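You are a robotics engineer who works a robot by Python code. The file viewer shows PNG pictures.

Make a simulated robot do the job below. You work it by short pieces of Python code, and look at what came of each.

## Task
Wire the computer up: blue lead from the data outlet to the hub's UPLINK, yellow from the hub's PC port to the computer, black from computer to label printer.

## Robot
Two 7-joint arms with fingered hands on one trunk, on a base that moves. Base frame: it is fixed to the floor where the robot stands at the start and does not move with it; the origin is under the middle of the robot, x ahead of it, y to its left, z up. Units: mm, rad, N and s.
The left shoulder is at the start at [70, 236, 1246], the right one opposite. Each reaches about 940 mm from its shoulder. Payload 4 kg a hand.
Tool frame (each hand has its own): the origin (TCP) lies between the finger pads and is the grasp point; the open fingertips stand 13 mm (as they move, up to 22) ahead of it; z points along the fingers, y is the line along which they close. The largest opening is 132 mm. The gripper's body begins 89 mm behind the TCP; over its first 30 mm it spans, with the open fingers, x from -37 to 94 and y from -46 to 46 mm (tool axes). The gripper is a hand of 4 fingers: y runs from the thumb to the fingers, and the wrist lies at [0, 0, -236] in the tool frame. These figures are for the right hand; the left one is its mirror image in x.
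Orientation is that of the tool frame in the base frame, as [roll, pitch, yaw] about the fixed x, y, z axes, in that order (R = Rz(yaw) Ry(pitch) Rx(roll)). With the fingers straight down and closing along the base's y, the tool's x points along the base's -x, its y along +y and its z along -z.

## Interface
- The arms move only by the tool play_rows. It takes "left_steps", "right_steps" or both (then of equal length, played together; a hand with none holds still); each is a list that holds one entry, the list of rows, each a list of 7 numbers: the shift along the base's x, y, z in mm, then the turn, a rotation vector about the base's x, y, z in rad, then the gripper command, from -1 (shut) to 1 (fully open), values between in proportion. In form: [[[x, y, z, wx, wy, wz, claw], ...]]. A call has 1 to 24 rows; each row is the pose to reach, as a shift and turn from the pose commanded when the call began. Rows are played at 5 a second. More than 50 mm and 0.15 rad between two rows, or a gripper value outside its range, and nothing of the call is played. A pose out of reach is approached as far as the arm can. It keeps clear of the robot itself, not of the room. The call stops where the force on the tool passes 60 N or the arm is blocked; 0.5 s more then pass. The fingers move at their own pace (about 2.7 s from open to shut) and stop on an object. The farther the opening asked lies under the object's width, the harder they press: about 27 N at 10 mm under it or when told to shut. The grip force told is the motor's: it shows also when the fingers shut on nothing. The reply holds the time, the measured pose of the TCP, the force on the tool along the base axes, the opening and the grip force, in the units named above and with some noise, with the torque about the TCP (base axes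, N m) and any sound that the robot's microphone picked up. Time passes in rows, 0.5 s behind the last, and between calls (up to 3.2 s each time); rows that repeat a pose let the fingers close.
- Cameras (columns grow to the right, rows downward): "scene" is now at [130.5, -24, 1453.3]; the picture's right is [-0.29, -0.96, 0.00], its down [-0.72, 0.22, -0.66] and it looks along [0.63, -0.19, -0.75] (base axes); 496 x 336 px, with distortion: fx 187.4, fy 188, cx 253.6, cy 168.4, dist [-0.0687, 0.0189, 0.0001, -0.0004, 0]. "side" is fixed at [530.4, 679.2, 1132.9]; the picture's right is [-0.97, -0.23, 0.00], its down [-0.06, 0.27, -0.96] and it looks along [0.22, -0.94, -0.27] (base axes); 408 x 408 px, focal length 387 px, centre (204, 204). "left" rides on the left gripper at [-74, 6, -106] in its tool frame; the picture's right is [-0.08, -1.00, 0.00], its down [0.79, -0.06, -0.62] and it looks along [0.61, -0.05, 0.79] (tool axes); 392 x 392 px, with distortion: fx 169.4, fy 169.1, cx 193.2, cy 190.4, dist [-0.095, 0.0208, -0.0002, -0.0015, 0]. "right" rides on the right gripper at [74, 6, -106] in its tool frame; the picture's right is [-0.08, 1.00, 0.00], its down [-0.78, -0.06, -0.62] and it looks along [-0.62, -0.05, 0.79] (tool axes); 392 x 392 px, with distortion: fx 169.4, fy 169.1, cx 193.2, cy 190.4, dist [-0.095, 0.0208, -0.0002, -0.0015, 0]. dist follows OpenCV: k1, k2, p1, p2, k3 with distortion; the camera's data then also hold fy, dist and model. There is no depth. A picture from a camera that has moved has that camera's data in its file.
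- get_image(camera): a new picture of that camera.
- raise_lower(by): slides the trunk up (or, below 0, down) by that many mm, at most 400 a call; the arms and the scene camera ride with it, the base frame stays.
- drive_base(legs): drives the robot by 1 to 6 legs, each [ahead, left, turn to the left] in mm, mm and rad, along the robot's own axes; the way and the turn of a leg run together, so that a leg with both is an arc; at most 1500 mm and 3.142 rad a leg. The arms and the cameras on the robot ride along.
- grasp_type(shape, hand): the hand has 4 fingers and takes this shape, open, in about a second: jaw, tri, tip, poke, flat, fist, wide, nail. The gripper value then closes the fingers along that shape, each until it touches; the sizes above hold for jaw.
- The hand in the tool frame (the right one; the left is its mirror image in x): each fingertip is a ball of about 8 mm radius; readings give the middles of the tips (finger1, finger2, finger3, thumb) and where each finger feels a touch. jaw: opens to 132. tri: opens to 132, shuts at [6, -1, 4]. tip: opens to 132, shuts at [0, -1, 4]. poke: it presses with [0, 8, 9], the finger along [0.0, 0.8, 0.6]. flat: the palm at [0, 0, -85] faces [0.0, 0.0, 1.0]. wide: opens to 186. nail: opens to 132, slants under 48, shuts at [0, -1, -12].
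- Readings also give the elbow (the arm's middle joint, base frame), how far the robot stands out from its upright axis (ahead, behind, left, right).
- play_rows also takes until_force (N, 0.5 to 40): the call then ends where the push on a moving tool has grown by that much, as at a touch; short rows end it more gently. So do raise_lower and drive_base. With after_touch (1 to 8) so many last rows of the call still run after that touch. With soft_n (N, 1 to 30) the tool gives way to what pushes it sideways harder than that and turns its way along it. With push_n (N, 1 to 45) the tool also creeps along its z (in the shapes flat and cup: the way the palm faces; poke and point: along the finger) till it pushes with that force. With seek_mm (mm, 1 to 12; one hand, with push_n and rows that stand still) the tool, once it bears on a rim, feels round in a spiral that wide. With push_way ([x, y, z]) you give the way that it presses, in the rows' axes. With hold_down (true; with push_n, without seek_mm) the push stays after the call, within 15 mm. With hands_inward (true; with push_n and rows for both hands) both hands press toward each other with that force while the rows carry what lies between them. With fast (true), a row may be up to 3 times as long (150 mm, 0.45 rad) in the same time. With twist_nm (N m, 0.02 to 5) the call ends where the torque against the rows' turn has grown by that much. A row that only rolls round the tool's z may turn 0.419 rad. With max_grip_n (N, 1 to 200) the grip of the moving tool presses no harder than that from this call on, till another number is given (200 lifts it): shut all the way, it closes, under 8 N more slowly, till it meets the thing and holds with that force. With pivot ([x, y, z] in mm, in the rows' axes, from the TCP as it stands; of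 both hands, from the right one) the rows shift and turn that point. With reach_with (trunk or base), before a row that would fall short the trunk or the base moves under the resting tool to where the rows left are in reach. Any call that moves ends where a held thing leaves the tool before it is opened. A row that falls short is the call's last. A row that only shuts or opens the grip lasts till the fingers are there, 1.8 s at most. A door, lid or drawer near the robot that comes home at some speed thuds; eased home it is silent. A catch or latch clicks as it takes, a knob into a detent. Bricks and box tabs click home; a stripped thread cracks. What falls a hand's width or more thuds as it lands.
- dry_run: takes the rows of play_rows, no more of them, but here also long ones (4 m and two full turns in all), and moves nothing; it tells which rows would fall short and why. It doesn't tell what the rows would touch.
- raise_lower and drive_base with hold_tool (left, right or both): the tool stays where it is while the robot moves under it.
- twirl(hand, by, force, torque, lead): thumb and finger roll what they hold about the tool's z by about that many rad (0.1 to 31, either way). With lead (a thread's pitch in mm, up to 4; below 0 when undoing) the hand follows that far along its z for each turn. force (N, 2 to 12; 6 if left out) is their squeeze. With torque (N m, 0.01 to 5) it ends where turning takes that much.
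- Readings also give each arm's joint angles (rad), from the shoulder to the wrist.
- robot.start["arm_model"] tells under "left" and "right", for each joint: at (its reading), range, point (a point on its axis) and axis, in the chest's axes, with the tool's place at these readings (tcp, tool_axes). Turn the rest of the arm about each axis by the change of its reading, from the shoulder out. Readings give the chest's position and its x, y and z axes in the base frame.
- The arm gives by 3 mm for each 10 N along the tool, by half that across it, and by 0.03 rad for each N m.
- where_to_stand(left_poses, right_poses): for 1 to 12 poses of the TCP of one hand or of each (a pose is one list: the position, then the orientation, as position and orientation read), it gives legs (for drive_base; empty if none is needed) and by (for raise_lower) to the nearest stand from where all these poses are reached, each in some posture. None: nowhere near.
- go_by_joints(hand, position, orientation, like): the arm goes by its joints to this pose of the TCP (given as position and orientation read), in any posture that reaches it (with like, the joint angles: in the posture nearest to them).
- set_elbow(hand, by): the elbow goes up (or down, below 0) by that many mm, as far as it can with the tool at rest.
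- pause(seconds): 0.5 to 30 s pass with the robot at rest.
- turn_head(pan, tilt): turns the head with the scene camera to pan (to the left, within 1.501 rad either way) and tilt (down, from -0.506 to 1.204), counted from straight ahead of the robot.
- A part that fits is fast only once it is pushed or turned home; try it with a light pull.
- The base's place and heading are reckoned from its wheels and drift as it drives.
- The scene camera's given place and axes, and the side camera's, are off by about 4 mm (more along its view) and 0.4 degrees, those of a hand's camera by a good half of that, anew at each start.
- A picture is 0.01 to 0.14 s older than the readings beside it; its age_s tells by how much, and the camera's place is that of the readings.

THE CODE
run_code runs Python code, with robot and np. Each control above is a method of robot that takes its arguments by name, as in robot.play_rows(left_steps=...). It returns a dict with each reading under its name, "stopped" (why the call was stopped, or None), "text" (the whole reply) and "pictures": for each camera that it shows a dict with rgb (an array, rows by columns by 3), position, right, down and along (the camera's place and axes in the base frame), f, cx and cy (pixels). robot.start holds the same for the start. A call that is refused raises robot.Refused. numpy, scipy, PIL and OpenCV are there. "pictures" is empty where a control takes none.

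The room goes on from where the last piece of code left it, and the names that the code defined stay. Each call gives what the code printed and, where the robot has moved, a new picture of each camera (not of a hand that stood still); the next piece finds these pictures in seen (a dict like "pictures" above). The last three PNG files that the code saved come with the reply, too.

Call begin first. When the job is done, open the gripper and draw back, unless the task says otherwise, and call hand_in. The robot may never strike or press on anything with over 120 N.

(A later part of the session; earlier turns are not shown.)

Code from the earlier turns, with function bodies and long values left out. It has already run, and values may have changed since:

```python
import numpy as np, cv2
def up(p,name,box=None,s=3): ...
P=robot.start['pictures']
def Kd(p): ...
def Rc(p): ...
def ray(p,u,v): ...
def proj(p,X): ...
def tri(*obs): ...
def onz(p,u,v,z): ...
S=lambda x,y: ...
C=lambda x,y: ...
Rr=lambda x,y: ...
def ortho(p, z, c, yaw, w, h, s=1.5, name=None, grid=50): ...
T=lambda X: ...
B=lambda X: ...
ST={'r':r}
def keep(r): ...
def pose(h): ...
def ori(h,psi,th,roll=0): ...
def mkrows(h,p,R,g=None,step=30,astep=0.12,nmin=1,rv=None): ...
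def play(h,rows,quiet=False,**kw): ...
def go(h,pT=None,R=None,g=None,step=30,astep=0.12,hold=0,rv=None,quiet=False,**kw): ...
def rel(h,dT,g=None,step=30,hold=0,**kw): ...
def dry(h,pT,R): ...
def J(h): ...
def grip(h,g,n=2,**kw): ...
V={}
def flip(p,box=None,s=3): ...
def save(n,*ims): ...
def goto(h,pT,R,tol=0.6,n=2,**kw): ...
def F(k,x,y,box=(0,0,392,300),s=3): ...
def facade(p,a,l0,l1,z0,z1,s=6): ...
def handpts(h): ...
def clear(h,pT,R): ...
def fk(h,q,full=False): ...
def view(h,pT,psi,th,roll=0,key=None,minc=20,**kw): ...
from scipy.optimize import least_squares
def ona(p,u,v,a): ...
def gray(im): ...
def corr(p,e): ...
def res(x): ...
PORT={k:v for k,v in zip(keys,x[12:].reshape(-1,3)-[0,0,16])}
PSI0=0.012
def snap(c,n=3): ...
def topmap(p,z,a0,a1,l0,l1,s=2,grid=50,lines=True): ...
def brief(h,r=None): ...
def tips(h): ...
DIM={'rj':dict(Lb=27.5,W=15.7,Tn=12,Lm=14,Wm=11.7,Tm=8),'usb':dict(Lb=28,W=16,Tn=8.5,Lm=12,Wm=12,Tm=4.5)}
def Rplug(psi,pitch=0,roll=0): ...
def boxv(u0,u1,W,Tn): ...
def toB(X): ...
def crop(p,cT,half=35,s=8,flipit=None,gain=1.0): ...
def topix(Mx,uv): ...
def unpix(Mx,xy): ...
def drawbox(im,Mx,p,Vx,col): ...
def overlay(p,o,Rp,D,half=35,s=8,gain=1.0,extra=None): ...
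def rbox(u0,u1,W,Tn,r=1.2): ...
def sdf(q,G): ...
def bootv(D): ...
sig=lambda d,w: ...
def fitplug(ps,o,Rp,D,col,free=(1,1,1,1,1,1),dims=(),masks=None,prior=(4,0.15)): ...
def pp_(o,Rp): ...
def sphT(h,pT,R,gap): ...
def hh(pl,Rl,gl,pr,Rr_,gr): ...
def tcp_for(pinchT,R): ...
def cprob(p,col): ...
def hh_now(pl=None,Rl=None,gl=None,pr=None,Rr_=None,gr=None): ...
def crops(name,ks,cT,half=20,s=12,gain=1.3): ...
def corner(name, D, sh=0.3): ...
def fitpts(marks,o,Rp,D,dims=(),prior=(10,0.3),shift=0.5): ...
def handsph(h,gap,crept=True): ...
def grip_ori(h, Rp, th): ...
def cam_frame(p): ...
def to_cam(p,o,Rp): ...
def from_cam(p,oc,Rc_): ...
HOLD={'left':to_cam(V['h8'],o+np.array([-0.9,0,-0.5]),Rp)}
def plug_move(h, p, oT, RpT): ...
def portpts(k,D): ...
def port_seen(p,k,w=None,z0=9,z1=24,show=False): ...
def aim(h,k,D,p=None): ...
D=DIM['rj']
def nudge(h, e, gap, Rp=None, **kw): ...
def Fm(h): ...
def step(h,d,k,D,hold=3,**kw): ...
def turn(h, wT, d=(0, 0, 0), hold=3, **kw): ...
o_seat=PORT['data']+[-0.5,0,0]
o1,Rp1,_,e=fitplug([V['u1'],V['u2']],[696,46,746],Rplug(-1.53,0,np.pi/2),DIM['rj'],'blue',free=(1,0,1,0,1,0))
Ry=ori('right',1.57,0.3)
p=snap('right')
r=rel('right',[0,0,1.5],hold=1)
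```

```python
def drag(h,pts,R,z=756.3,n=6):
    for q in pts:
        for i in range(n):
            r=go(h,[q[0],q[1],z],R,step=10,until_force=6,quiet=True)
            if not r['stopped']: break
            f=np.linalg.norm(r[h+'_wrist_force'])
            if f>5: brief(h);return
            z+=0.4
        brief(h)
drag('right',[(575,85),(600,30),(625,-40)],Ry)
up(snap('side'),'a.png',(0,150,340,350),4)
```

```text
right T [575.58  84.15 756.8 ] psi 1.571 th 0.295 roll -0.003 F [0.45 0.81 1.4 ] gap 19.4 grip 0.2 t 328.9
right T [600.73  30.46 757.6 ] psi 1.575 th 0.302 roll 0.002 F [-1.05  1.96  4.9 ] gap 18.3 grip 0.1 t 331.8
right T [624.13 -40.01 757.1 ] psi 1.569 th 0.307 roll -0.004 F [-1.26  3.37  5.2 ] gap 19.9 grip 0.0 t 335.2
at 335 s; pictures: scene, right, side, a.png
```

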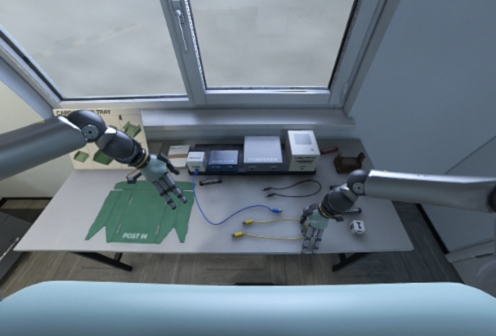

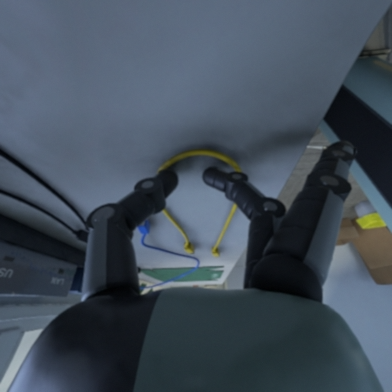

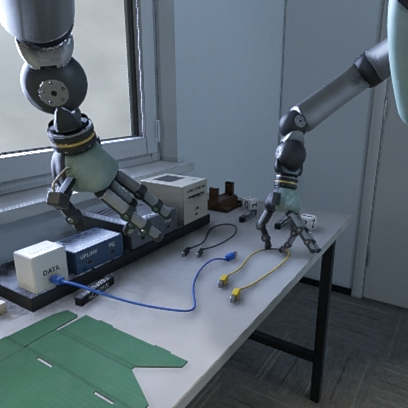

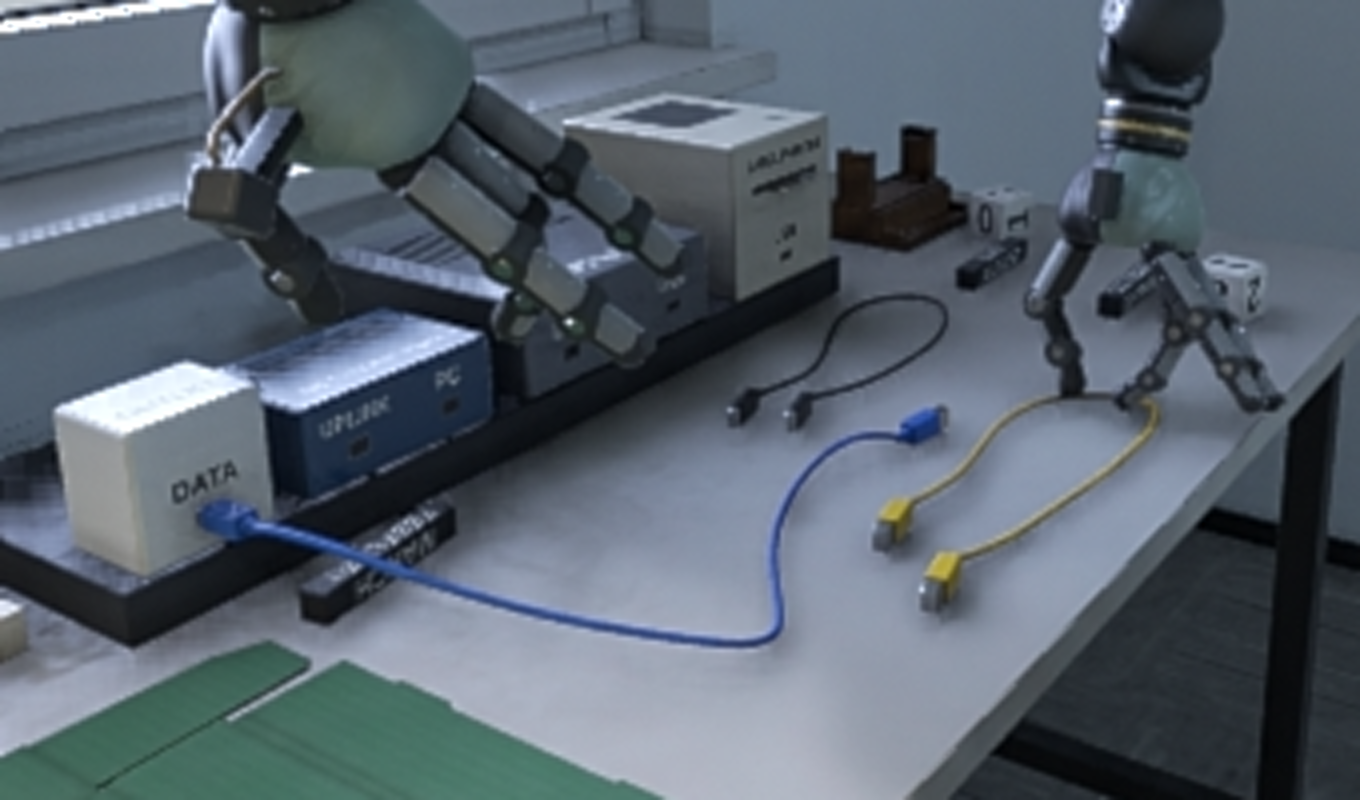

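```python
rel('right',[0,3,45],step=10)
view('right',[696,62,810],1.4,0.5,key='u1',g=-0.3)
view('right',[715,60,805],1.8,0.5,key='u2')
o1,Rp1,_,e=fitplug([V['u1'],V['u2']],[696,53,746],Rplug(-1.75,0,np.pi/2),DIM['rj'],'blue',free=(1,0,1,0,1,0),prior=(8,.4));pp_(o1,Rp1);print(e)
save('a.png',*[overlay(V[k],o1,Rp1,DIM['rj'],40,7)[0] for k in ['u1','u2']])
```

```text
right T [624.02 -38.56 799.8 ] psi 1.565 th 0.302 roll 0.001 F [-0.55  0.33  0.  ] gap 18.4 grip 0.1 t 336.7
plug o [695.9   53.66 746.  ] psi -1.705 pitch -0.000 roll 1.571
0.1533643565045247
at 340 s; pictures: scene, right, side, a.png
```

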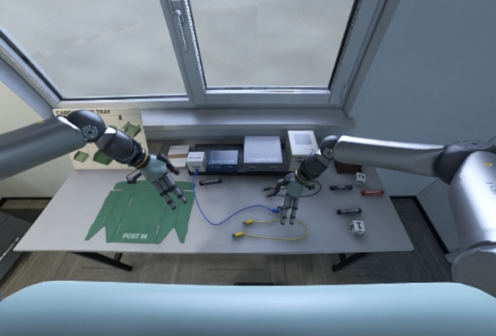

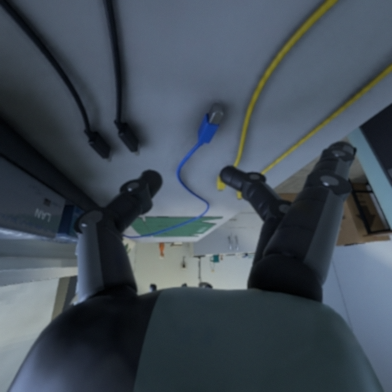

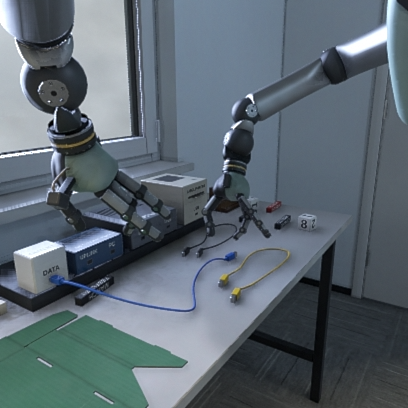

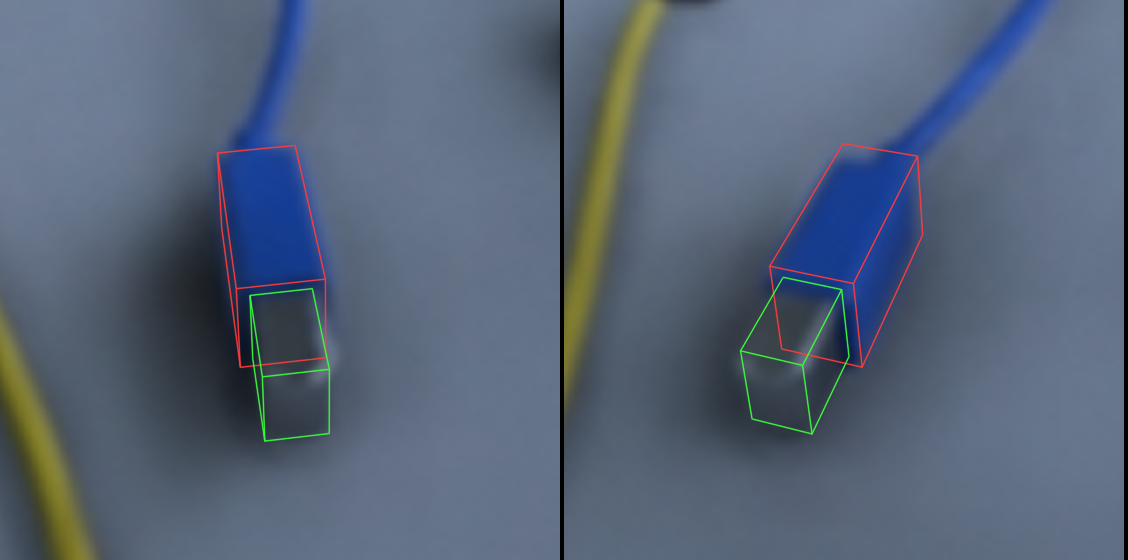

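```python
def pick_down(h,o1,Rp1,s_=4.0,th=0.5,gap=24):
    psi=np.arctan2(Rp1[1,0],Rp1[0,0])+np.pi
    Rg=ori(h,psi,th);t=tcp_for(o1-Rp1[:,0]*s_,Rg);t[2]=768
    go(h,t+[0,0,25],Rg,g=gap/66-1,quiet=True)
    goto(h,t,Rg,tol=1.0)
    r=rel(h,[0,0,-17],step=2,until_force=3)
    print('tips rel. plug',(tips(h)[[1,3]]-o1)@Rp1,r.get(h+'_touch'))
    return Rg
Rg=pick_down('right',o1,Rp1)
p=snap('right');save('a.png',overlay(p,o1,Rp1,DIM['rj'],50,7,gain=1.3)[0],crop(snap('side'),o1,30,12)[0])
```

```text
right T [695.9   56.02 767.1 ] psi 1.432 th 0.500 roll 0.001 F [ 0.1  -0.28  0.2 ] gap 23.4 grip 0.2 t 343.2
right T [696.25  55.94 755.1 ] psi 1.435 th 0.501 roll -0.007 F [ 0.87 -0.32  0.  ] gap 23.8 grip 0.1 t 345.4
    ["stopped in row 8 (right hand): the force on the tool changed by as much as was asked; the commanded pose now lies on the row's line, as far along as the tool got"]
tips rel. plug [[ -5.2    4.38  19.62]
 [ -4.48   6.46 -22.06]] None
at 345 s; pictures: scene, right, side, a.png
```

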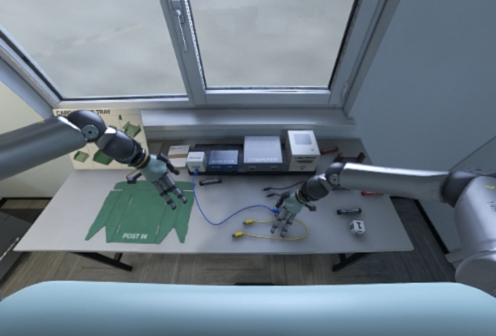

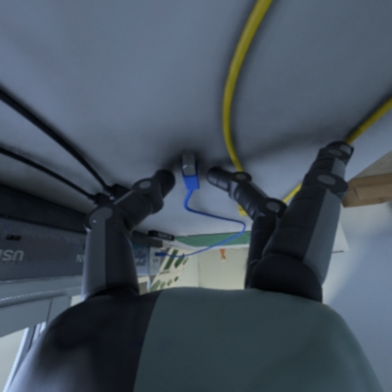

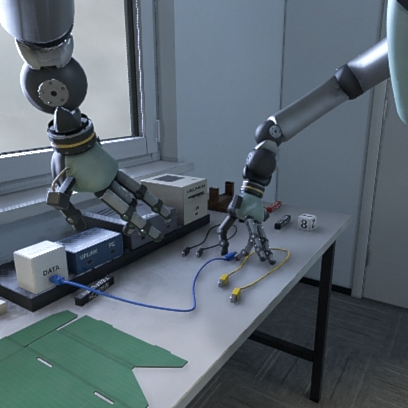

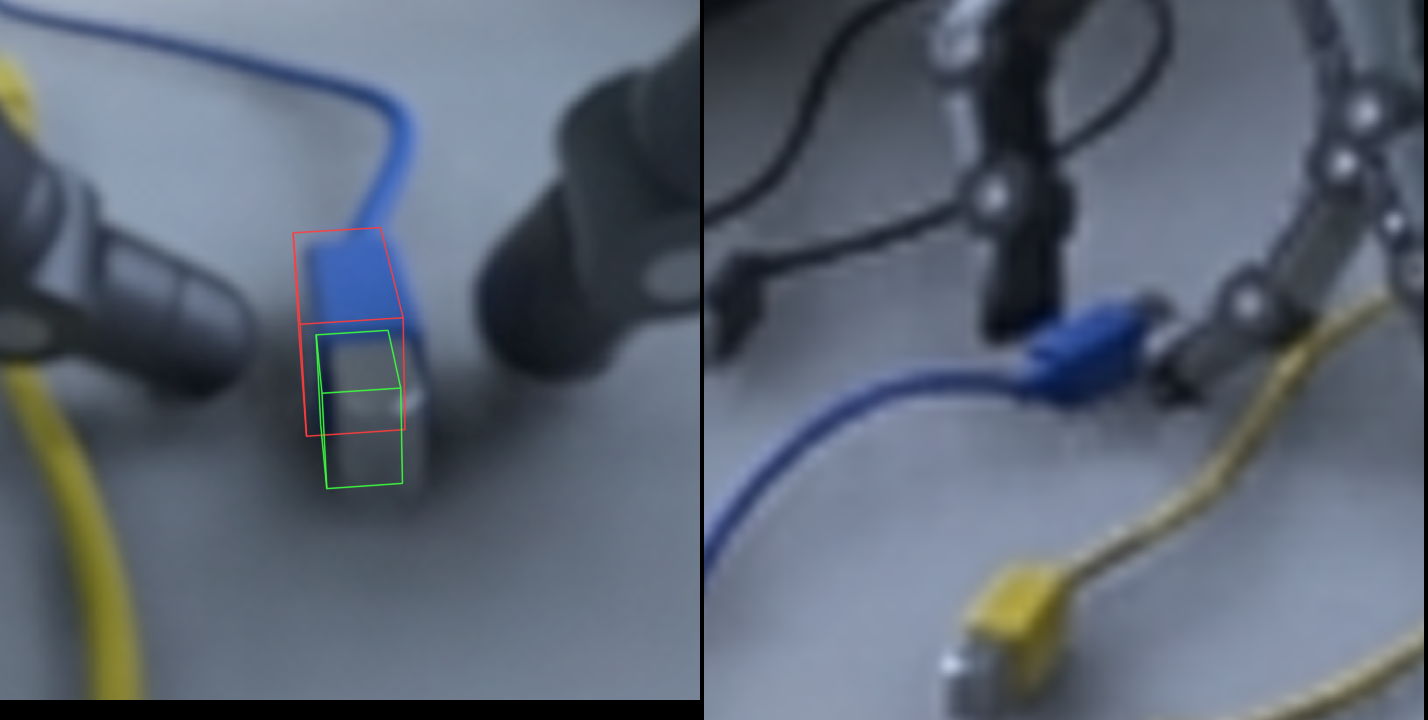

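```python
r=rel('right',[0.5,0,-1.5],hold=2);print(r.get('right_touch'))
if r['right_wrist_force'][2]<1.5 and not r.get('right_touch'):
    r=rel('right',[0,0,-1.0],hold=2);print(r.get('right_touch'))
r=grip('right',-1,3,max_grip_n=24);brief('right');print(r.get('right_touch'),r['right_fingertips'])
p0=snap('right')
r=rel('right',[0,0,40],step=8,hold=2);print(r.get('right_touch'),r['right_fingertips'])
p=snap('right');c=T(pose('right')[0])
save('a.png',crop(p0,c-[0,0,40],50,7,gain=1.3)[0],crop(p,c,50,7,gain=1.3)[0])
```

```text
right T [696.39  55.57 754.4 ] psi 1.435 th 0.504 roll -0.007 F [-1.22 -0.45  3.3 ] gap 23.8 grip 0.1 t 346.1
[None, [4.5, 20.5, 14.7], None, [5.4, -24.2, 13.7]]
right T [697.71  55.74 755.8 ] psi 1.432 th 0.504 roll -0.008 F [0.89 0.76 2.9 ] gap 6.8 grip 24.0 t 347.2
[None, [0.1, 4.8, 4.2], None, [1.8, -10.0, 7.0]] [[23.0, 100.8, -11.6], [0.5, 9.9, 6.2], [-23.3, 100.5, -12.1], [0.1, -14.9, 3.9]]
right T [696.68  57.06 794.3 ] psi 1.433 th 0.500 roll -0.006 F [-0.12 -0.26  0.5 ] gap 7.6 grip 10.7 t 348.8
[None, [-0.1, 4.5, 5.3], None, [0.0, -6.7, 4.2]] [[22.9, 78.3, 4.1], [-0.5, 9.8, 5.7], [-23.4, 77.9, 4.3], [-0.1, -13.8, 2.3]]
at 349 s; pictures: scene, right, side, a.png
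```

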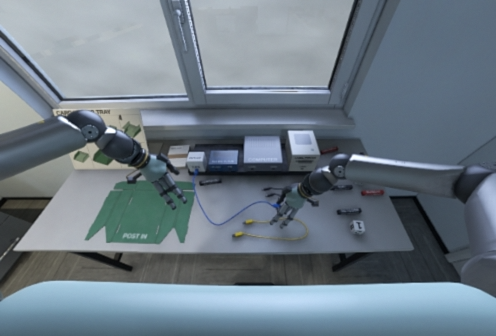

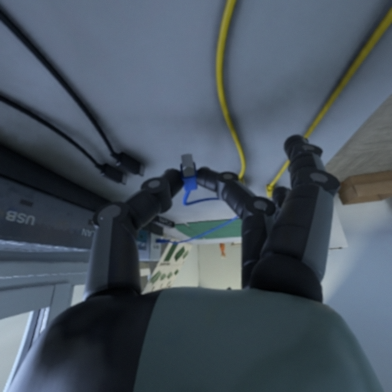

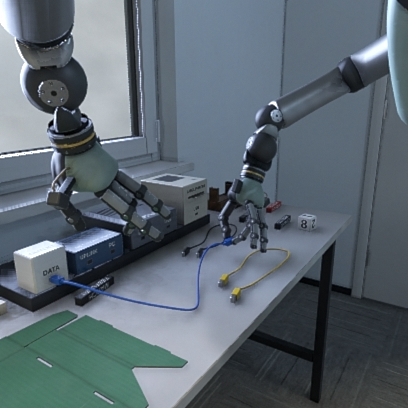

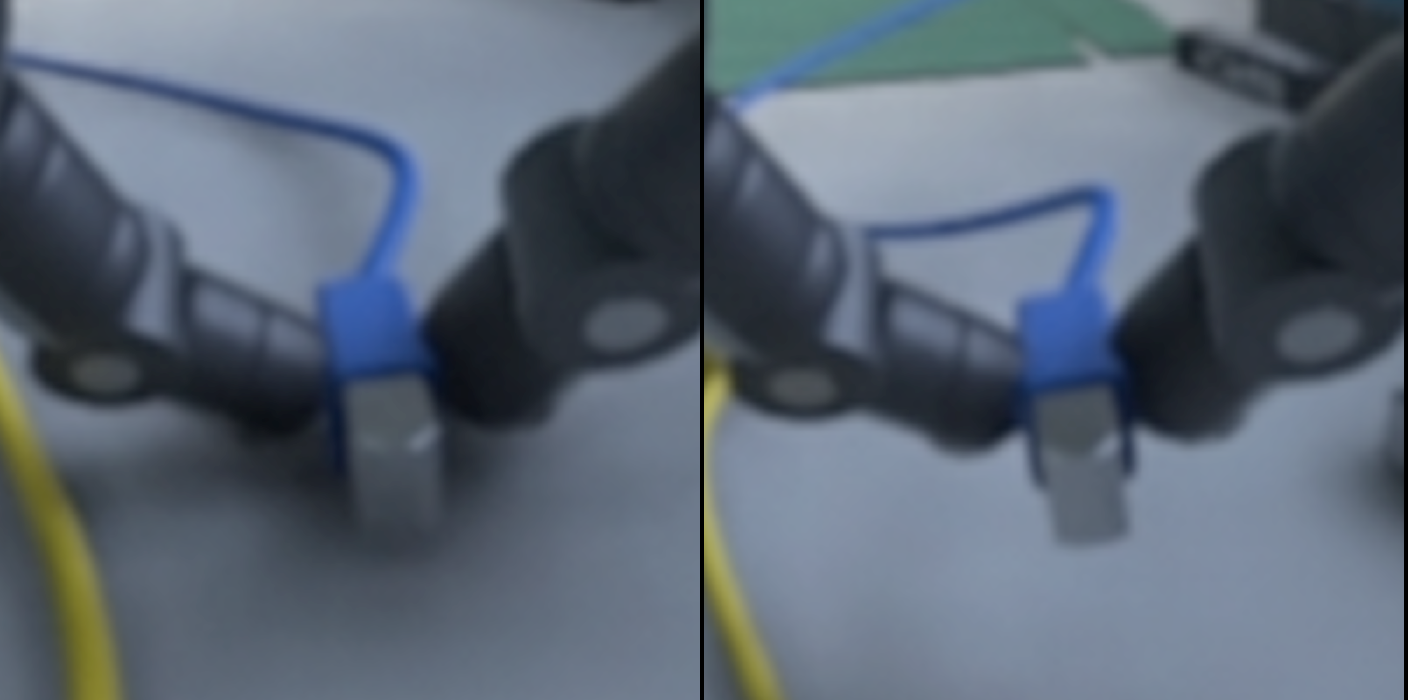

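```python
go('left',[720,430,950],ori('left',-1.5,0.5),g=-0.3,quiet=True)
go('right',[760,160,890],ori('right',np.pi/2,0.5),step=12,hold=2)
Rl2=ori('left',-np.pi/2,0.8,np.pi/2);print(T(Rl2.T))
dry('left',[755,250,895],Rl2)
for k,pT,psi,th in [('h2',[760,200,940],-np.pi/2,0.35),('h3',[775,215,915],-2.05,0.55)]:
    c=hh_now(pT,ori('left',psi,th));print(c)
    if c[0]>10: view('left',pT,psi,th,key=k)
```

```text
right T [760.37 159.59 889.6 ] psi 1.573 th 0.502 roll -0.005 F [ 0.15 -0.69 -0.4 ] gap 7.6 grip 10.9 t 353.1
[[-0.72 -0.7   0.  ]
 [-0.   -0.   -1.  ]
 [ 0.7  -0.72 -0.  ]]
every row is in reach
left fingertips at the last pose, as now bent (base frame): [[811.0, -9.0, 793.0], [797.0, -35.0, 866.0], [770.0, -30.0, 795.0], [795.0, -33.0, 929.0]]
(np.float64(0.9), (60, 37), np.float64(0.9))
(np.float64(31.3), (15, 18), np.float64(40.3))
at 356 s; pictures: scene, right, left, side
```

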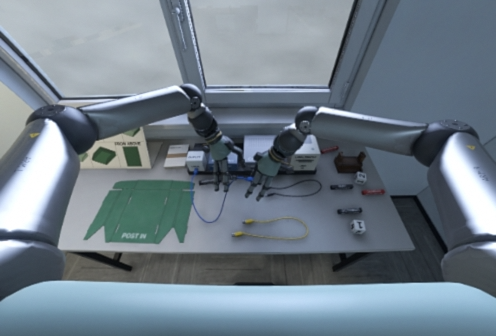

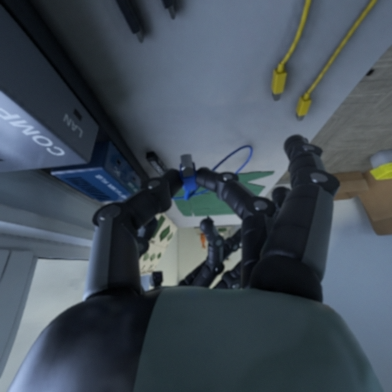

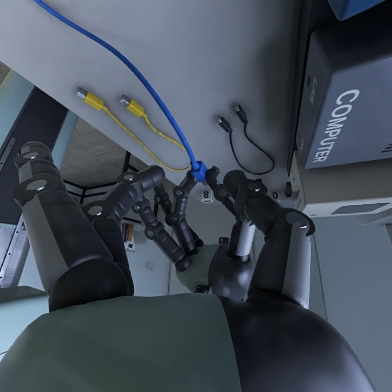

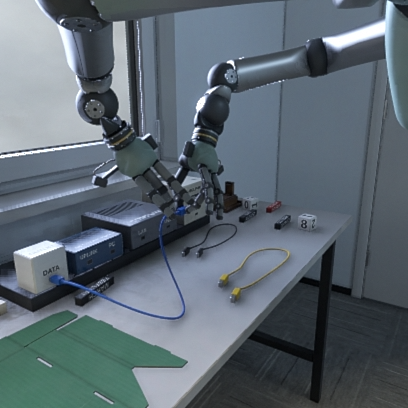

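```python
sp=dict(data=S(209,513),up=S(360,447),pc=S(451,406),lan=S(571,350),usb=S(673,305),prn=S(786,255))
def res(e):
    q=corr(P['side'],e);out=[proj(q,B(PORT[k]))-sp[k][1:] for k in sp]
    out+=[proj(q,B([758.5-5.9,-54.65+11.6,747.3]))-S(927,355)[1:],proj(q,B([645,311,747.3]))-S(750,637)[1:],proj(q,B([603,320,747.3]))-S(812,670)[1:]]
    return np.r_[np.concatenate(out)/.6,e[:3]/12,e[3:]/15]
so=least_squares(res,np.zeros(6));ECAM_side=so.x;print(so.x,so.fun[:-6].std()*.6)
def side():
    return corr(snap('side'),ECAM_side)
def trace(p,q,col):
    a=cprob(p,col)>.6;b=cv2.GaussianBlur(cprob(q,col),(0,0),1.0);pts=[]
    ys,xs=np.nonzero(a)
    for u,v in list(zip(xs,ys))[::max(1,len(xs)//60)]:
        o_,r_=ray(p,u,v);X=o_+np.arange(20,500,1.5)[:,None]*r_;X=X[X[:,2]>738];m=proj(q,X).round().astype(int)
        ok=(m>=0).all(1)&(m<408).all(1);val=np.where(ok,b[m[:,1].clip(0,407),m[:,0].clip(0,407)],0)
        if val.max()>.3: pts.append(T(X[val.argmax()]))
    return np.array(pts)
cab=trace(V['h3'],side(),'blue');print(cab[::3].round())
pr,Rr_=pose('right');pinch=T(pr+Rr_@[0,-1,4.2]);print(pinch)
tl=tcp_for(pinch+[0,15,-3],Rl2);a_,ra=sphT('left',tl,Rl2,20)
d=np.linalg.norm(a_[:,None]-cab[None],axis=2)-ra[:,None];print(hh_now(tl,Rl2,14),[(i,round(d[i].min())) for i in range(30,len(ra)) if d[i].min()<15])
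```

```text
[-4.   -3.01 -1.6  -6.76 -5.31 -1.07] 0.2544174583766445
[[936. 198. 755.]
 [950. 187. 744.]
 [893. 224. 780.]
 [898. 234. 813.]
 [909. 211. 770.]
 [909. 209. 771.]
 [925. 197. 762.]
 [733. 272. 821.]
 [745. 262. 834.]
 [751. 255. 846.]
 [758. 248. 859.]
 [764. 238. 867.]
 [873. 107. 814.]
 [757. 181. 876.]
 [760. 174. 882.]
 [767. 161. 883.]]
[761.16 159.92 884.22]
(np.float64(4.6), (15, 15), np.float64(30.4)) [(57, 11)]
at 356 s; pictures: none, as the robot has not moved
```

```python
go('left',[730,280,970],ori('left',-1.7,0.7),quiet=True)
go('left',[710,260,965],Rl2,astep=.1);J('left')
for k,pT,th in [('h2',[700,215,893],0.45),('h1',[735,215,886],0.8)]:
    R_=ori('left',-np.pi/2,th,np.pi/2);c=hh_now(pT,R_);a_,ra=sphT('left',pT,R_,45)
    print(c,(np.linalg.norm(a_[:,None]-cab[None],axis=2)-ra[:,None]).min())
    if c[0]>10: view('left',pT,-np.pi/2,th,np.pi/2,key=k,step=15)
J('left')
o=pinch+[0,-5,-4];Rp=Rplug(-np.pi/2,0,np.pi/2)
crops('a.png',['h1','h2','h3'],o-Rp[:,0]*15,25,10)
```

```text
left T [709.83 261.34 965.3 ] psi -2.137 th 1.553 roll 1.566 F [ 0.13 -0.06  0.1 ] gap 46.5 grip 0.1 t 360.9
left [0.691, 1.15, -1.724, 2.119, 0.693, 0.086, -2.327] elbow [ 399.11  693.5  1137.1 ]
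(np.float64(25.2), (15, 64), np.float64(25.2)) 32.52765658611416
(np.float64(41.9), (0, 0), np.float64(42.4)) 3.806064095677076
left [0.632, 0.883, -1.733, 1.815, 0.756, 0.131, -2.313] elbow [ 432.05  637.8  1069.4 ]
at 365 s; pictures: scene, left, side, a.png
```

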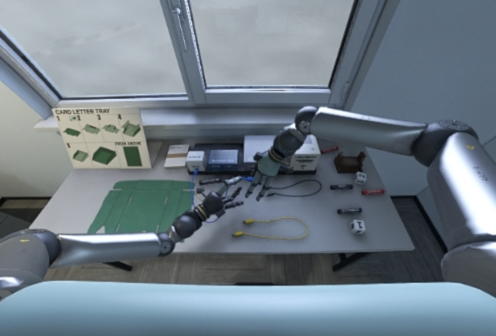

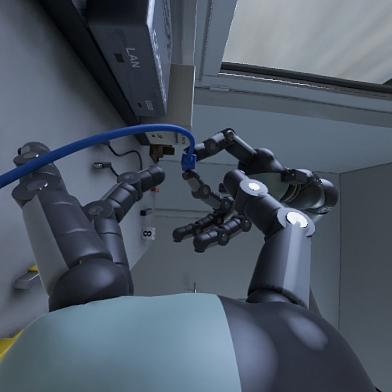

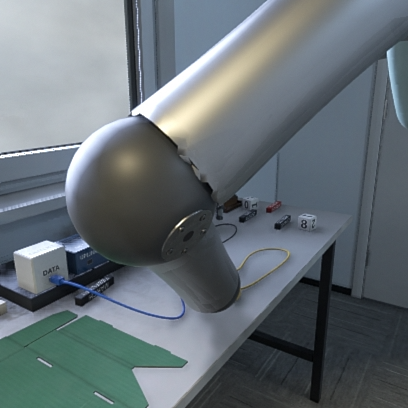

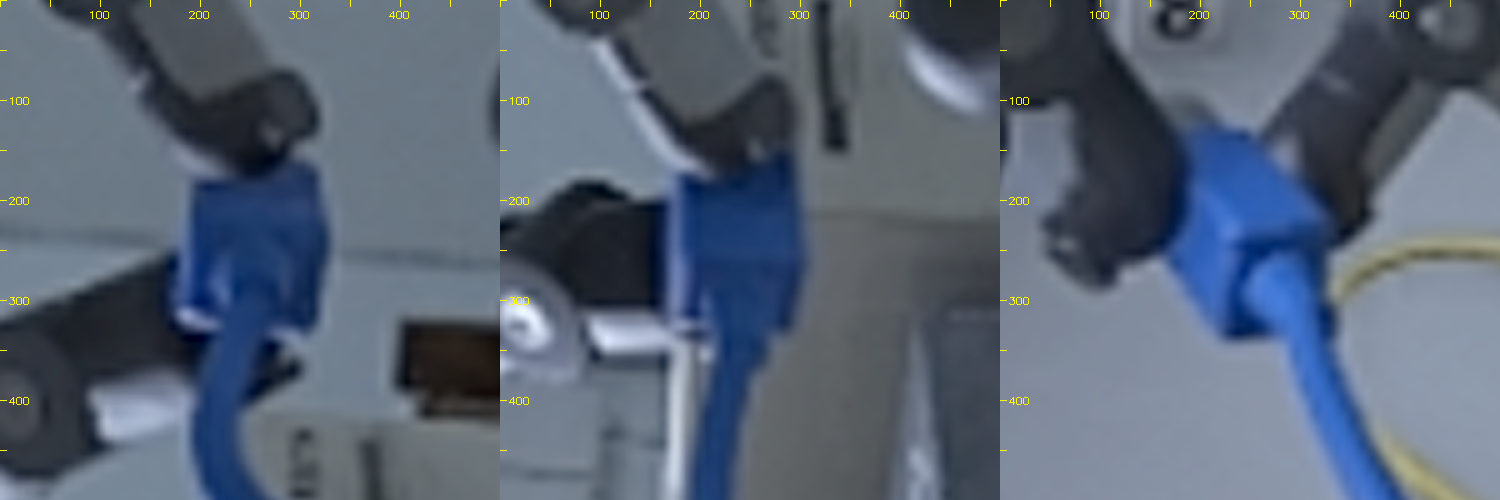

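```python
marks={'h1':dict(rtl=(189,220),rtr=(331,227),rbr=(316,332),rbl=(176,322),ftr=(316,162)),
'h2':dict(rtl=(168,250),rtr=(307,262),rbl=(170,335),rbr=(293,337),ftr=(297,150)),
'h3':dict(rbl=(222,232),rtl=(328,222),rbr=(218,340),fbl=(178,135),ftl=(250,128))}
o,Rp,_=fitpts(marks,o,Rp,D);pp_(o,Rp)
save('b.png',*[overlay(V[k],o,Rp,D,30,8)[0] for k in ['h1','h2','h3']])
TH=0.85
Rl=grip_ori('left',Rp,TH);tl=tcp_for(o-Rp[:,0]*20,Rl);print(tl,hh_now(tl,Rl,14))
zl=T(Rl[:,2])
goto('left',tl-zl*20,Rl,g=-0.55,tol=1.0,step=10);V['h4']=snap('left')
save('a.png',overlay(V['h4'],o,Rp,D,35,10,extra=tips('left')[[1,3]],gain=1.3)[0])
```

```text
rms px 0.66 shifts [-0.24 -0.22  1.09  0.05 -0.22 -0.21] sd [0.79 0.59 0.56] [1.1  0.92 0.84]
plug o [759.95 153.62 880.4 ] psi -1.632 pitch 0.028 roll 1.607
[758.76 176.72 879.18] (np.float64(1.2), (15, 15), np.float64(33.9))
left T [746.27 190.83 877.4 ] psi 0.801 th -1.844 roll 1.530 F [ 0.61 -0.2   0.1 ] gap 29.1 grip 0.1 t 367.2
at 367 s; pictures: scene, left, side, b.png, a.png
```

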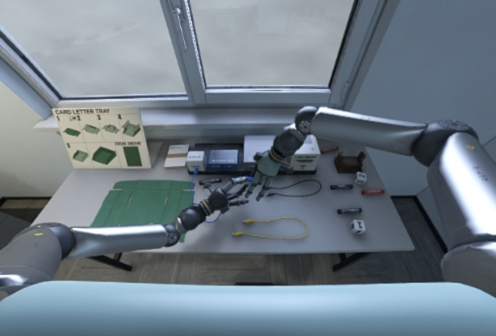

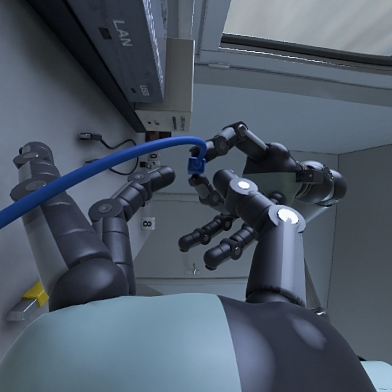

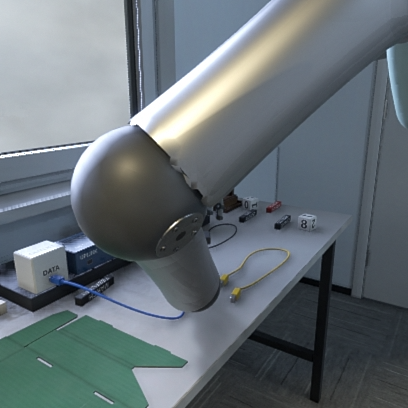

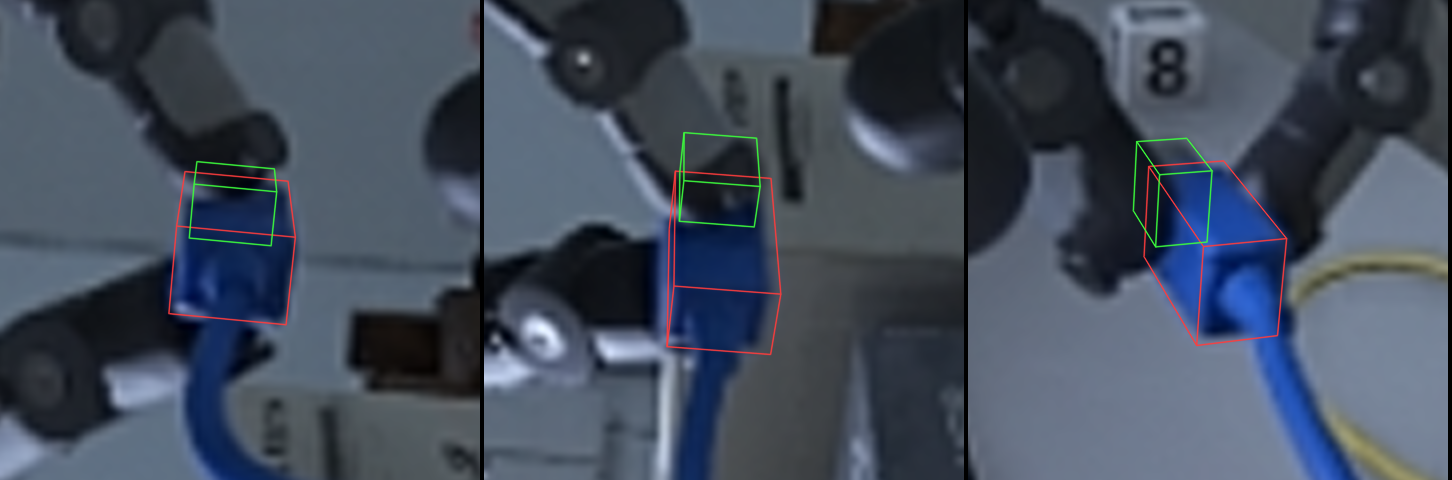

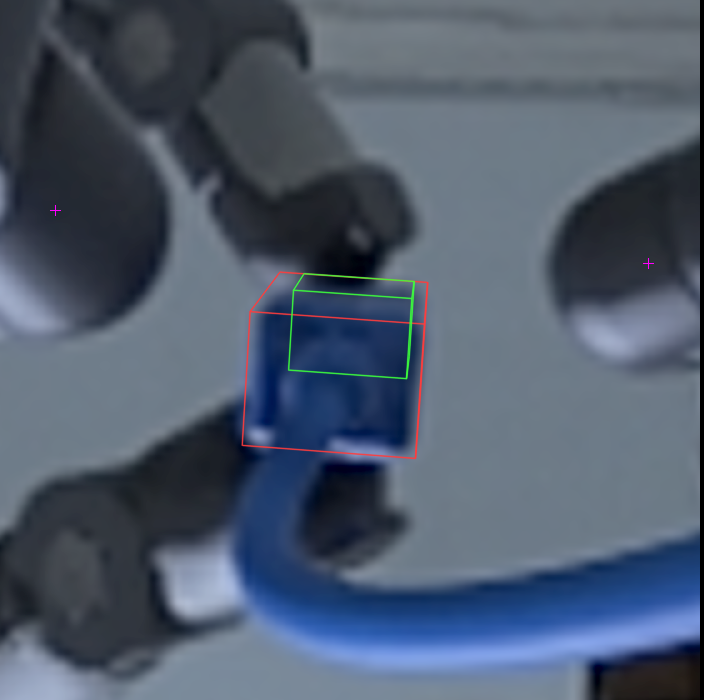

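```python
tl=tcp_for(o-Rp[:,0]*20.5,Rl)
goto('left',tl,Rl,g=-0.62,step=4,until_force=3,n=1);V['h5']=snap('left')
print((tips('left')[[1,3]]-o)@Rp,ST['r'].get('left_touch'))
save('a.png',overlay(V['h5'],o,Rp,D,35,12,extra=np.r_[tips('left')[[1,3]],[o-Rp[:,0]*20.5]],gain=1.3)[0])
```

```text
left T [759.27 178.28 878.4 ] psi 0.782 th -1.880 roll 1.531 F [ 0.27 -0.43  1.  ] gap 25.5 grip 0.1 t 369.4
[[-21.09 -21.67  -0.72]
 [-21.86  20.74   0.39]] None
at 369 s; pictures: scene, left, side, a.png
```

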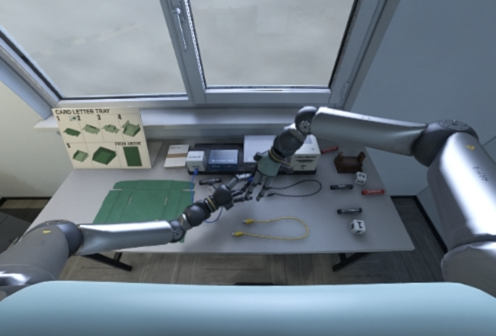

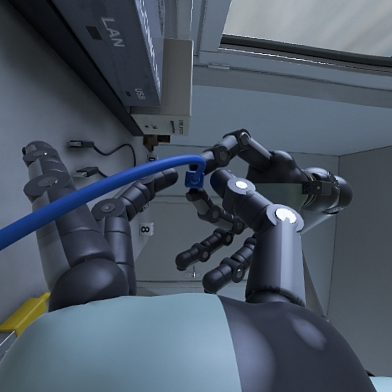

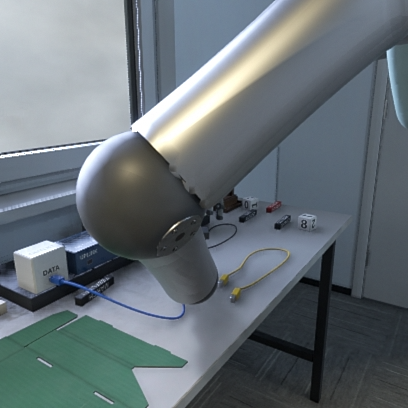

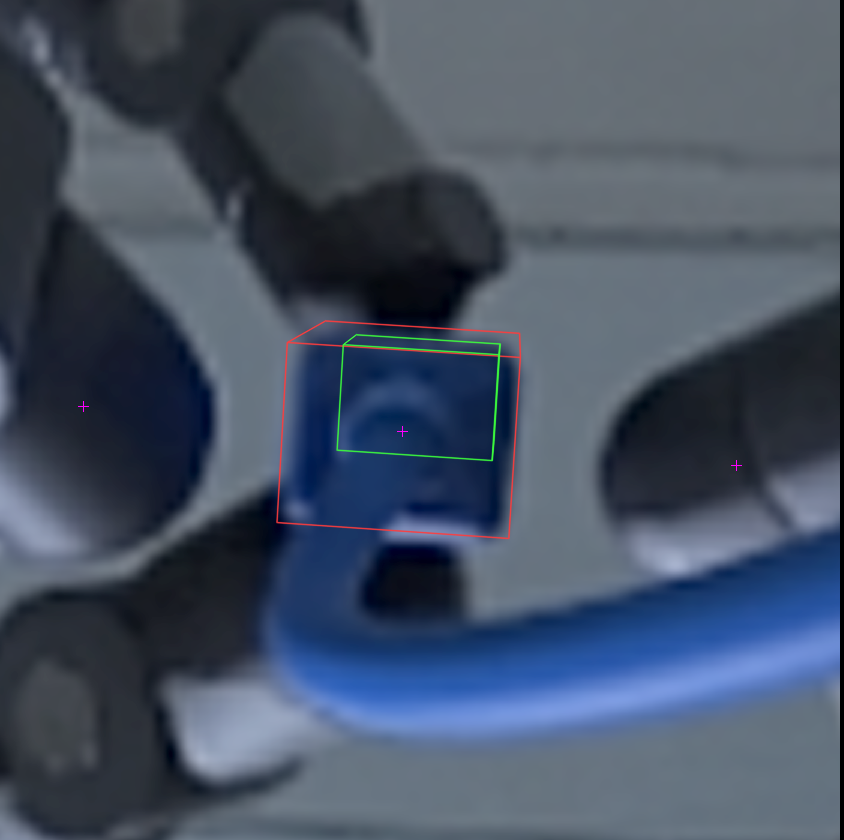

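```python
rel('left',Rp@np.array([0.6,0,0.7]),g=-0.7,hold=2)
r=grip('left',-0.93,6,max_grip_n=25);brief('left');print(r.get('left_touch'),r['left_fingertips'],r['right_wrist_force'])
tc=r.get('left_touch')
if tc and tc[1] is not None and tc[3] is not None and 9.5<r['left_finger_gap']<15:
    r=grip('right',-0.62,4);brief('right')
    r=rel('right',[0,-40,12],step=8,until_force=4,hold=1);brief('left');print(r.get('left_touch'),r['left_fingertips'])
V['h8']=snap('left')
save('a.png',overlay(V['h8'],o,Rp,D,30,12,gain=1.3)[0])
```

```text
left T [757.84 176.68 879.4 ] psi 0.782 th -1.880 roll 1.531 F [-0.09 -0.03  0.3 ] gap 19.0 grip 0.0 t 370.6
left T [758.07 176.34 879.5 ] psi 0.782 th -1.880 roll 1.531 F [ 0.25 -1.83 -0.4 ] gap 10.8 grip 17.2 t 372.7
[None, [-0.2, 6.8, 4.1], None, [-0.1, -7.5, 3.2]] [[-23.2, 79.2, 3.4], [-0.4, 11.7, 5.0], [22.7, 85.5, 0.8], [-0.1, -14.5, 3.0]] [0.3, 1.9, 0.1]
right T [759.12 159.22 889.3 ] psi 1.571 th 0.504 roll -0.004 F [-0.06 -0.13 -0.2 ] gap 26.2 grip 0.1 t 374.7
right T [760.52 116.84 901.2 ] psi 1.571 th 0.504 roll -0.004 F [ 0.85 -0.   -0.2 ] gap 26.2 grip 0.0 t 376.9
left T [757.91 176.49 879.4 ] psi 0.782 th -1.880 roll 1.531 F [ 0.01 -0.32 -0.7 ] gap 10.8 grip 17.9 t 376.9
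[None, [-0.4, 7.6, 3.8], None, [-0.4, -7.6, 3.1]] [[-23.1, 76.4, 3.9], [-0.4, 11.7, 5.0], [22.8, 77.6, 4.4], [-0.1, -14.5, 3.0]]
at 377 s; pictures: scene, right, left, side, a.png
```

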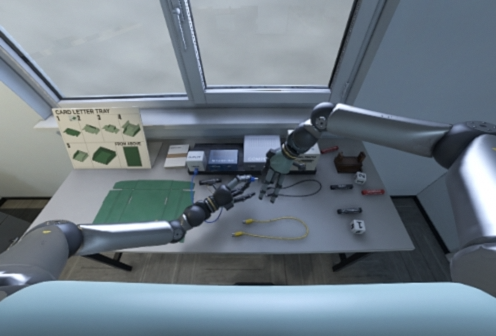

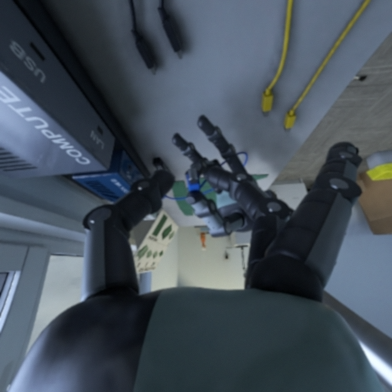

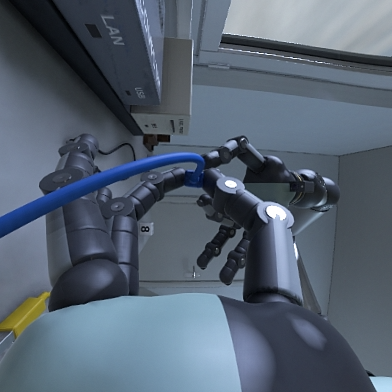

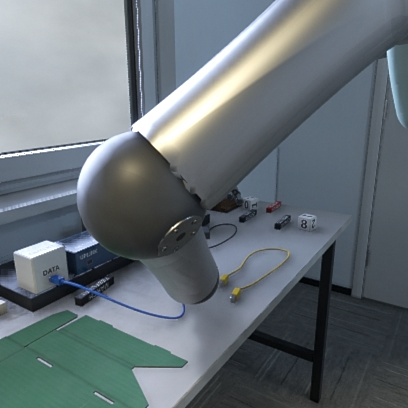

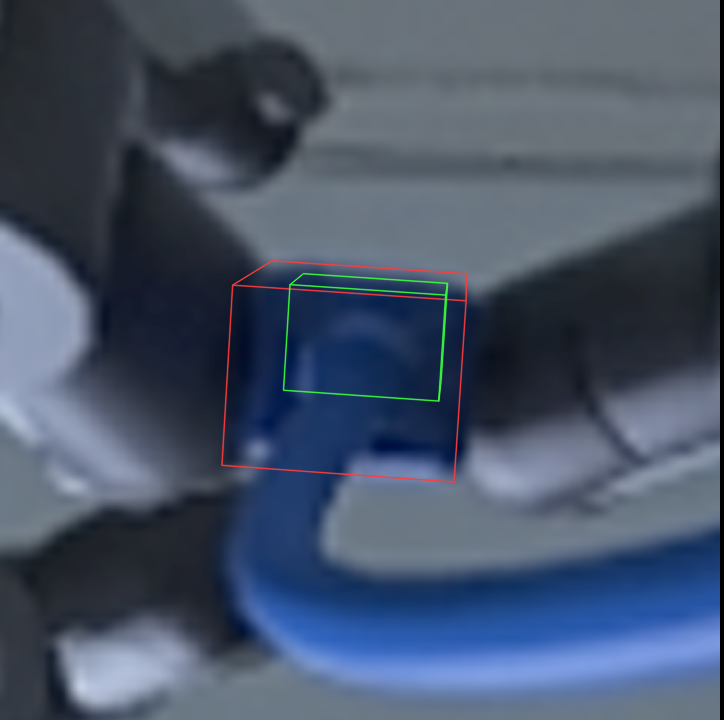

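```python
HOLD['left']=to_cam(V['h8'],o+Rp@np.array([0,-0.7,0]),Rp)
go('right',[700,-80,940],ori('right',1.2,0.5),g=-0.3)
def carry(h,oT,RpT,step=12,astep=0.08,hold=1,**kw):
    t,R=plug_move(h,snap(h,1),np.array(oT,float),RpT);return go(h,t,R,step=step,astep=astep,hold=hold,**kw)
carry('left',[765,190,885],Rplug(-1.4))
carry('left',[800,280,850],Rplug(-0.6))
carry('left',PORT['up']+[-45,0,10],Rplug(PSI0),hold=3);J('left')
e,p,o,Rp,Ps=aim('left','up',D);V['n1']=p
save('a.png',overlay(p,o,Rp,D,35,12,gain=1.3,extra=portpts('up',D)+Ps-PORT['up'])[0])
```

```text
right T [698.85 -76.93 941.  ] psi 1.201 th 0.497 roll 0.005 F [-0.48  0.14  0.1 ] gap 46.2 grip 0.2 t 378.8
left T [761.25 213.6  886.2 ] psi -1.396 th 0.850 roll -0.006 F [-0.4  -0.36 -0.7 ] gap 10.8 grip 18.3 t 384.2
left T [779.77 293.29 853.9 ] psi -0.590 th 0.849 roll -0.004 F [-0.95 -0.03 -0.4 ] gap 10.8 grip 17.7 t 387.0
left T [818.29 333.38 802.6 ] psi 0.011 th 0.853 roll -0.001 F [-0.29  0.21  0.3 ] gap 10.8 grip 17.9 t 389.3
left [0.777, 0.829, -1.515, 1.873, 0.073, -1.047, -0.094] elbow [ 475.32  624.8  1086.6 ]
tip-port [-31.03 -28.28  12.61] match 0.31 shift [29.55 -3.77] psi -0.004 pitch 0.001 roll 0.005
at 389 s; pictures: scene, right, left, side, a.png
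```

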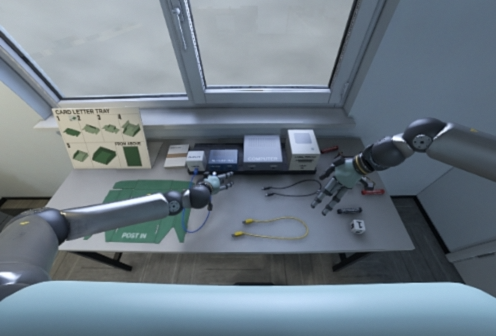

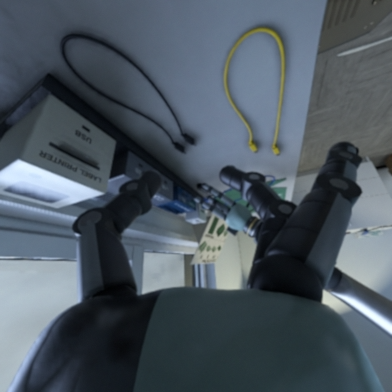

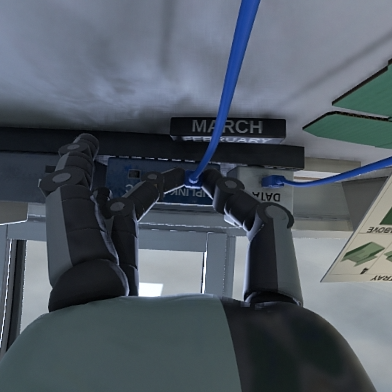

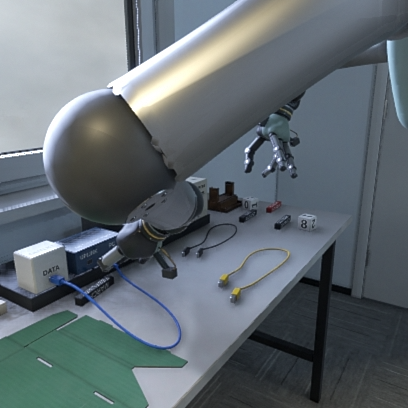

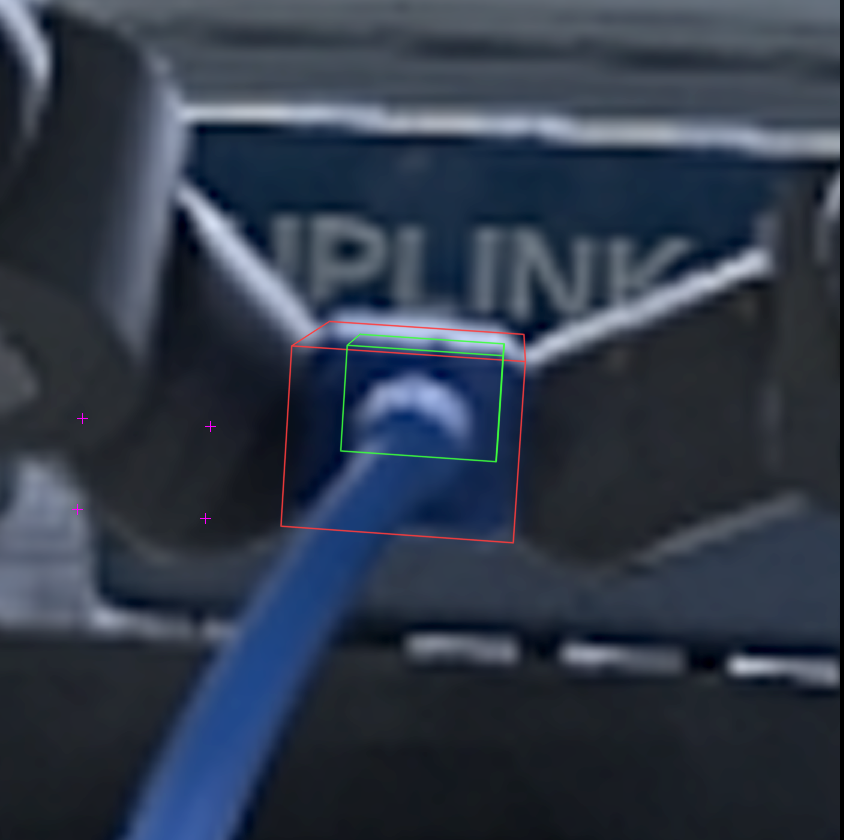

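```python
carry('left',PORT['up']+[-12.5-10,-0.2,0],Rplug(PSI0),step=4,hold=3,until_force=3)
e,p,o,Rp,Ps=aim('left','up',D);V['n2']=p
crops('b.png',['n2'],o-Rp[:,0]*15,25,16,gain=1.6)
save('a.png',overlay(p,o,Rp,D,35,12,gain=1.5,extra=portpts('up',D)+Ps-PORT['up'])[0])
```

```text
left T [839.96 332.5  793.2 ] psi 0.016 th 0.851 roll -0.010 F [ 0.83  0.63 -1.1 ] gap 10.8 grip 17.6 t 391.3
tip-port [-9.3  -0.28  0.91] match 0.95 shift [ 0.77 -0.37] psi 0.005 pitch -0.003 roll -0.004
at 391 s; pictures: scene, left, side, b.png, a.png
```

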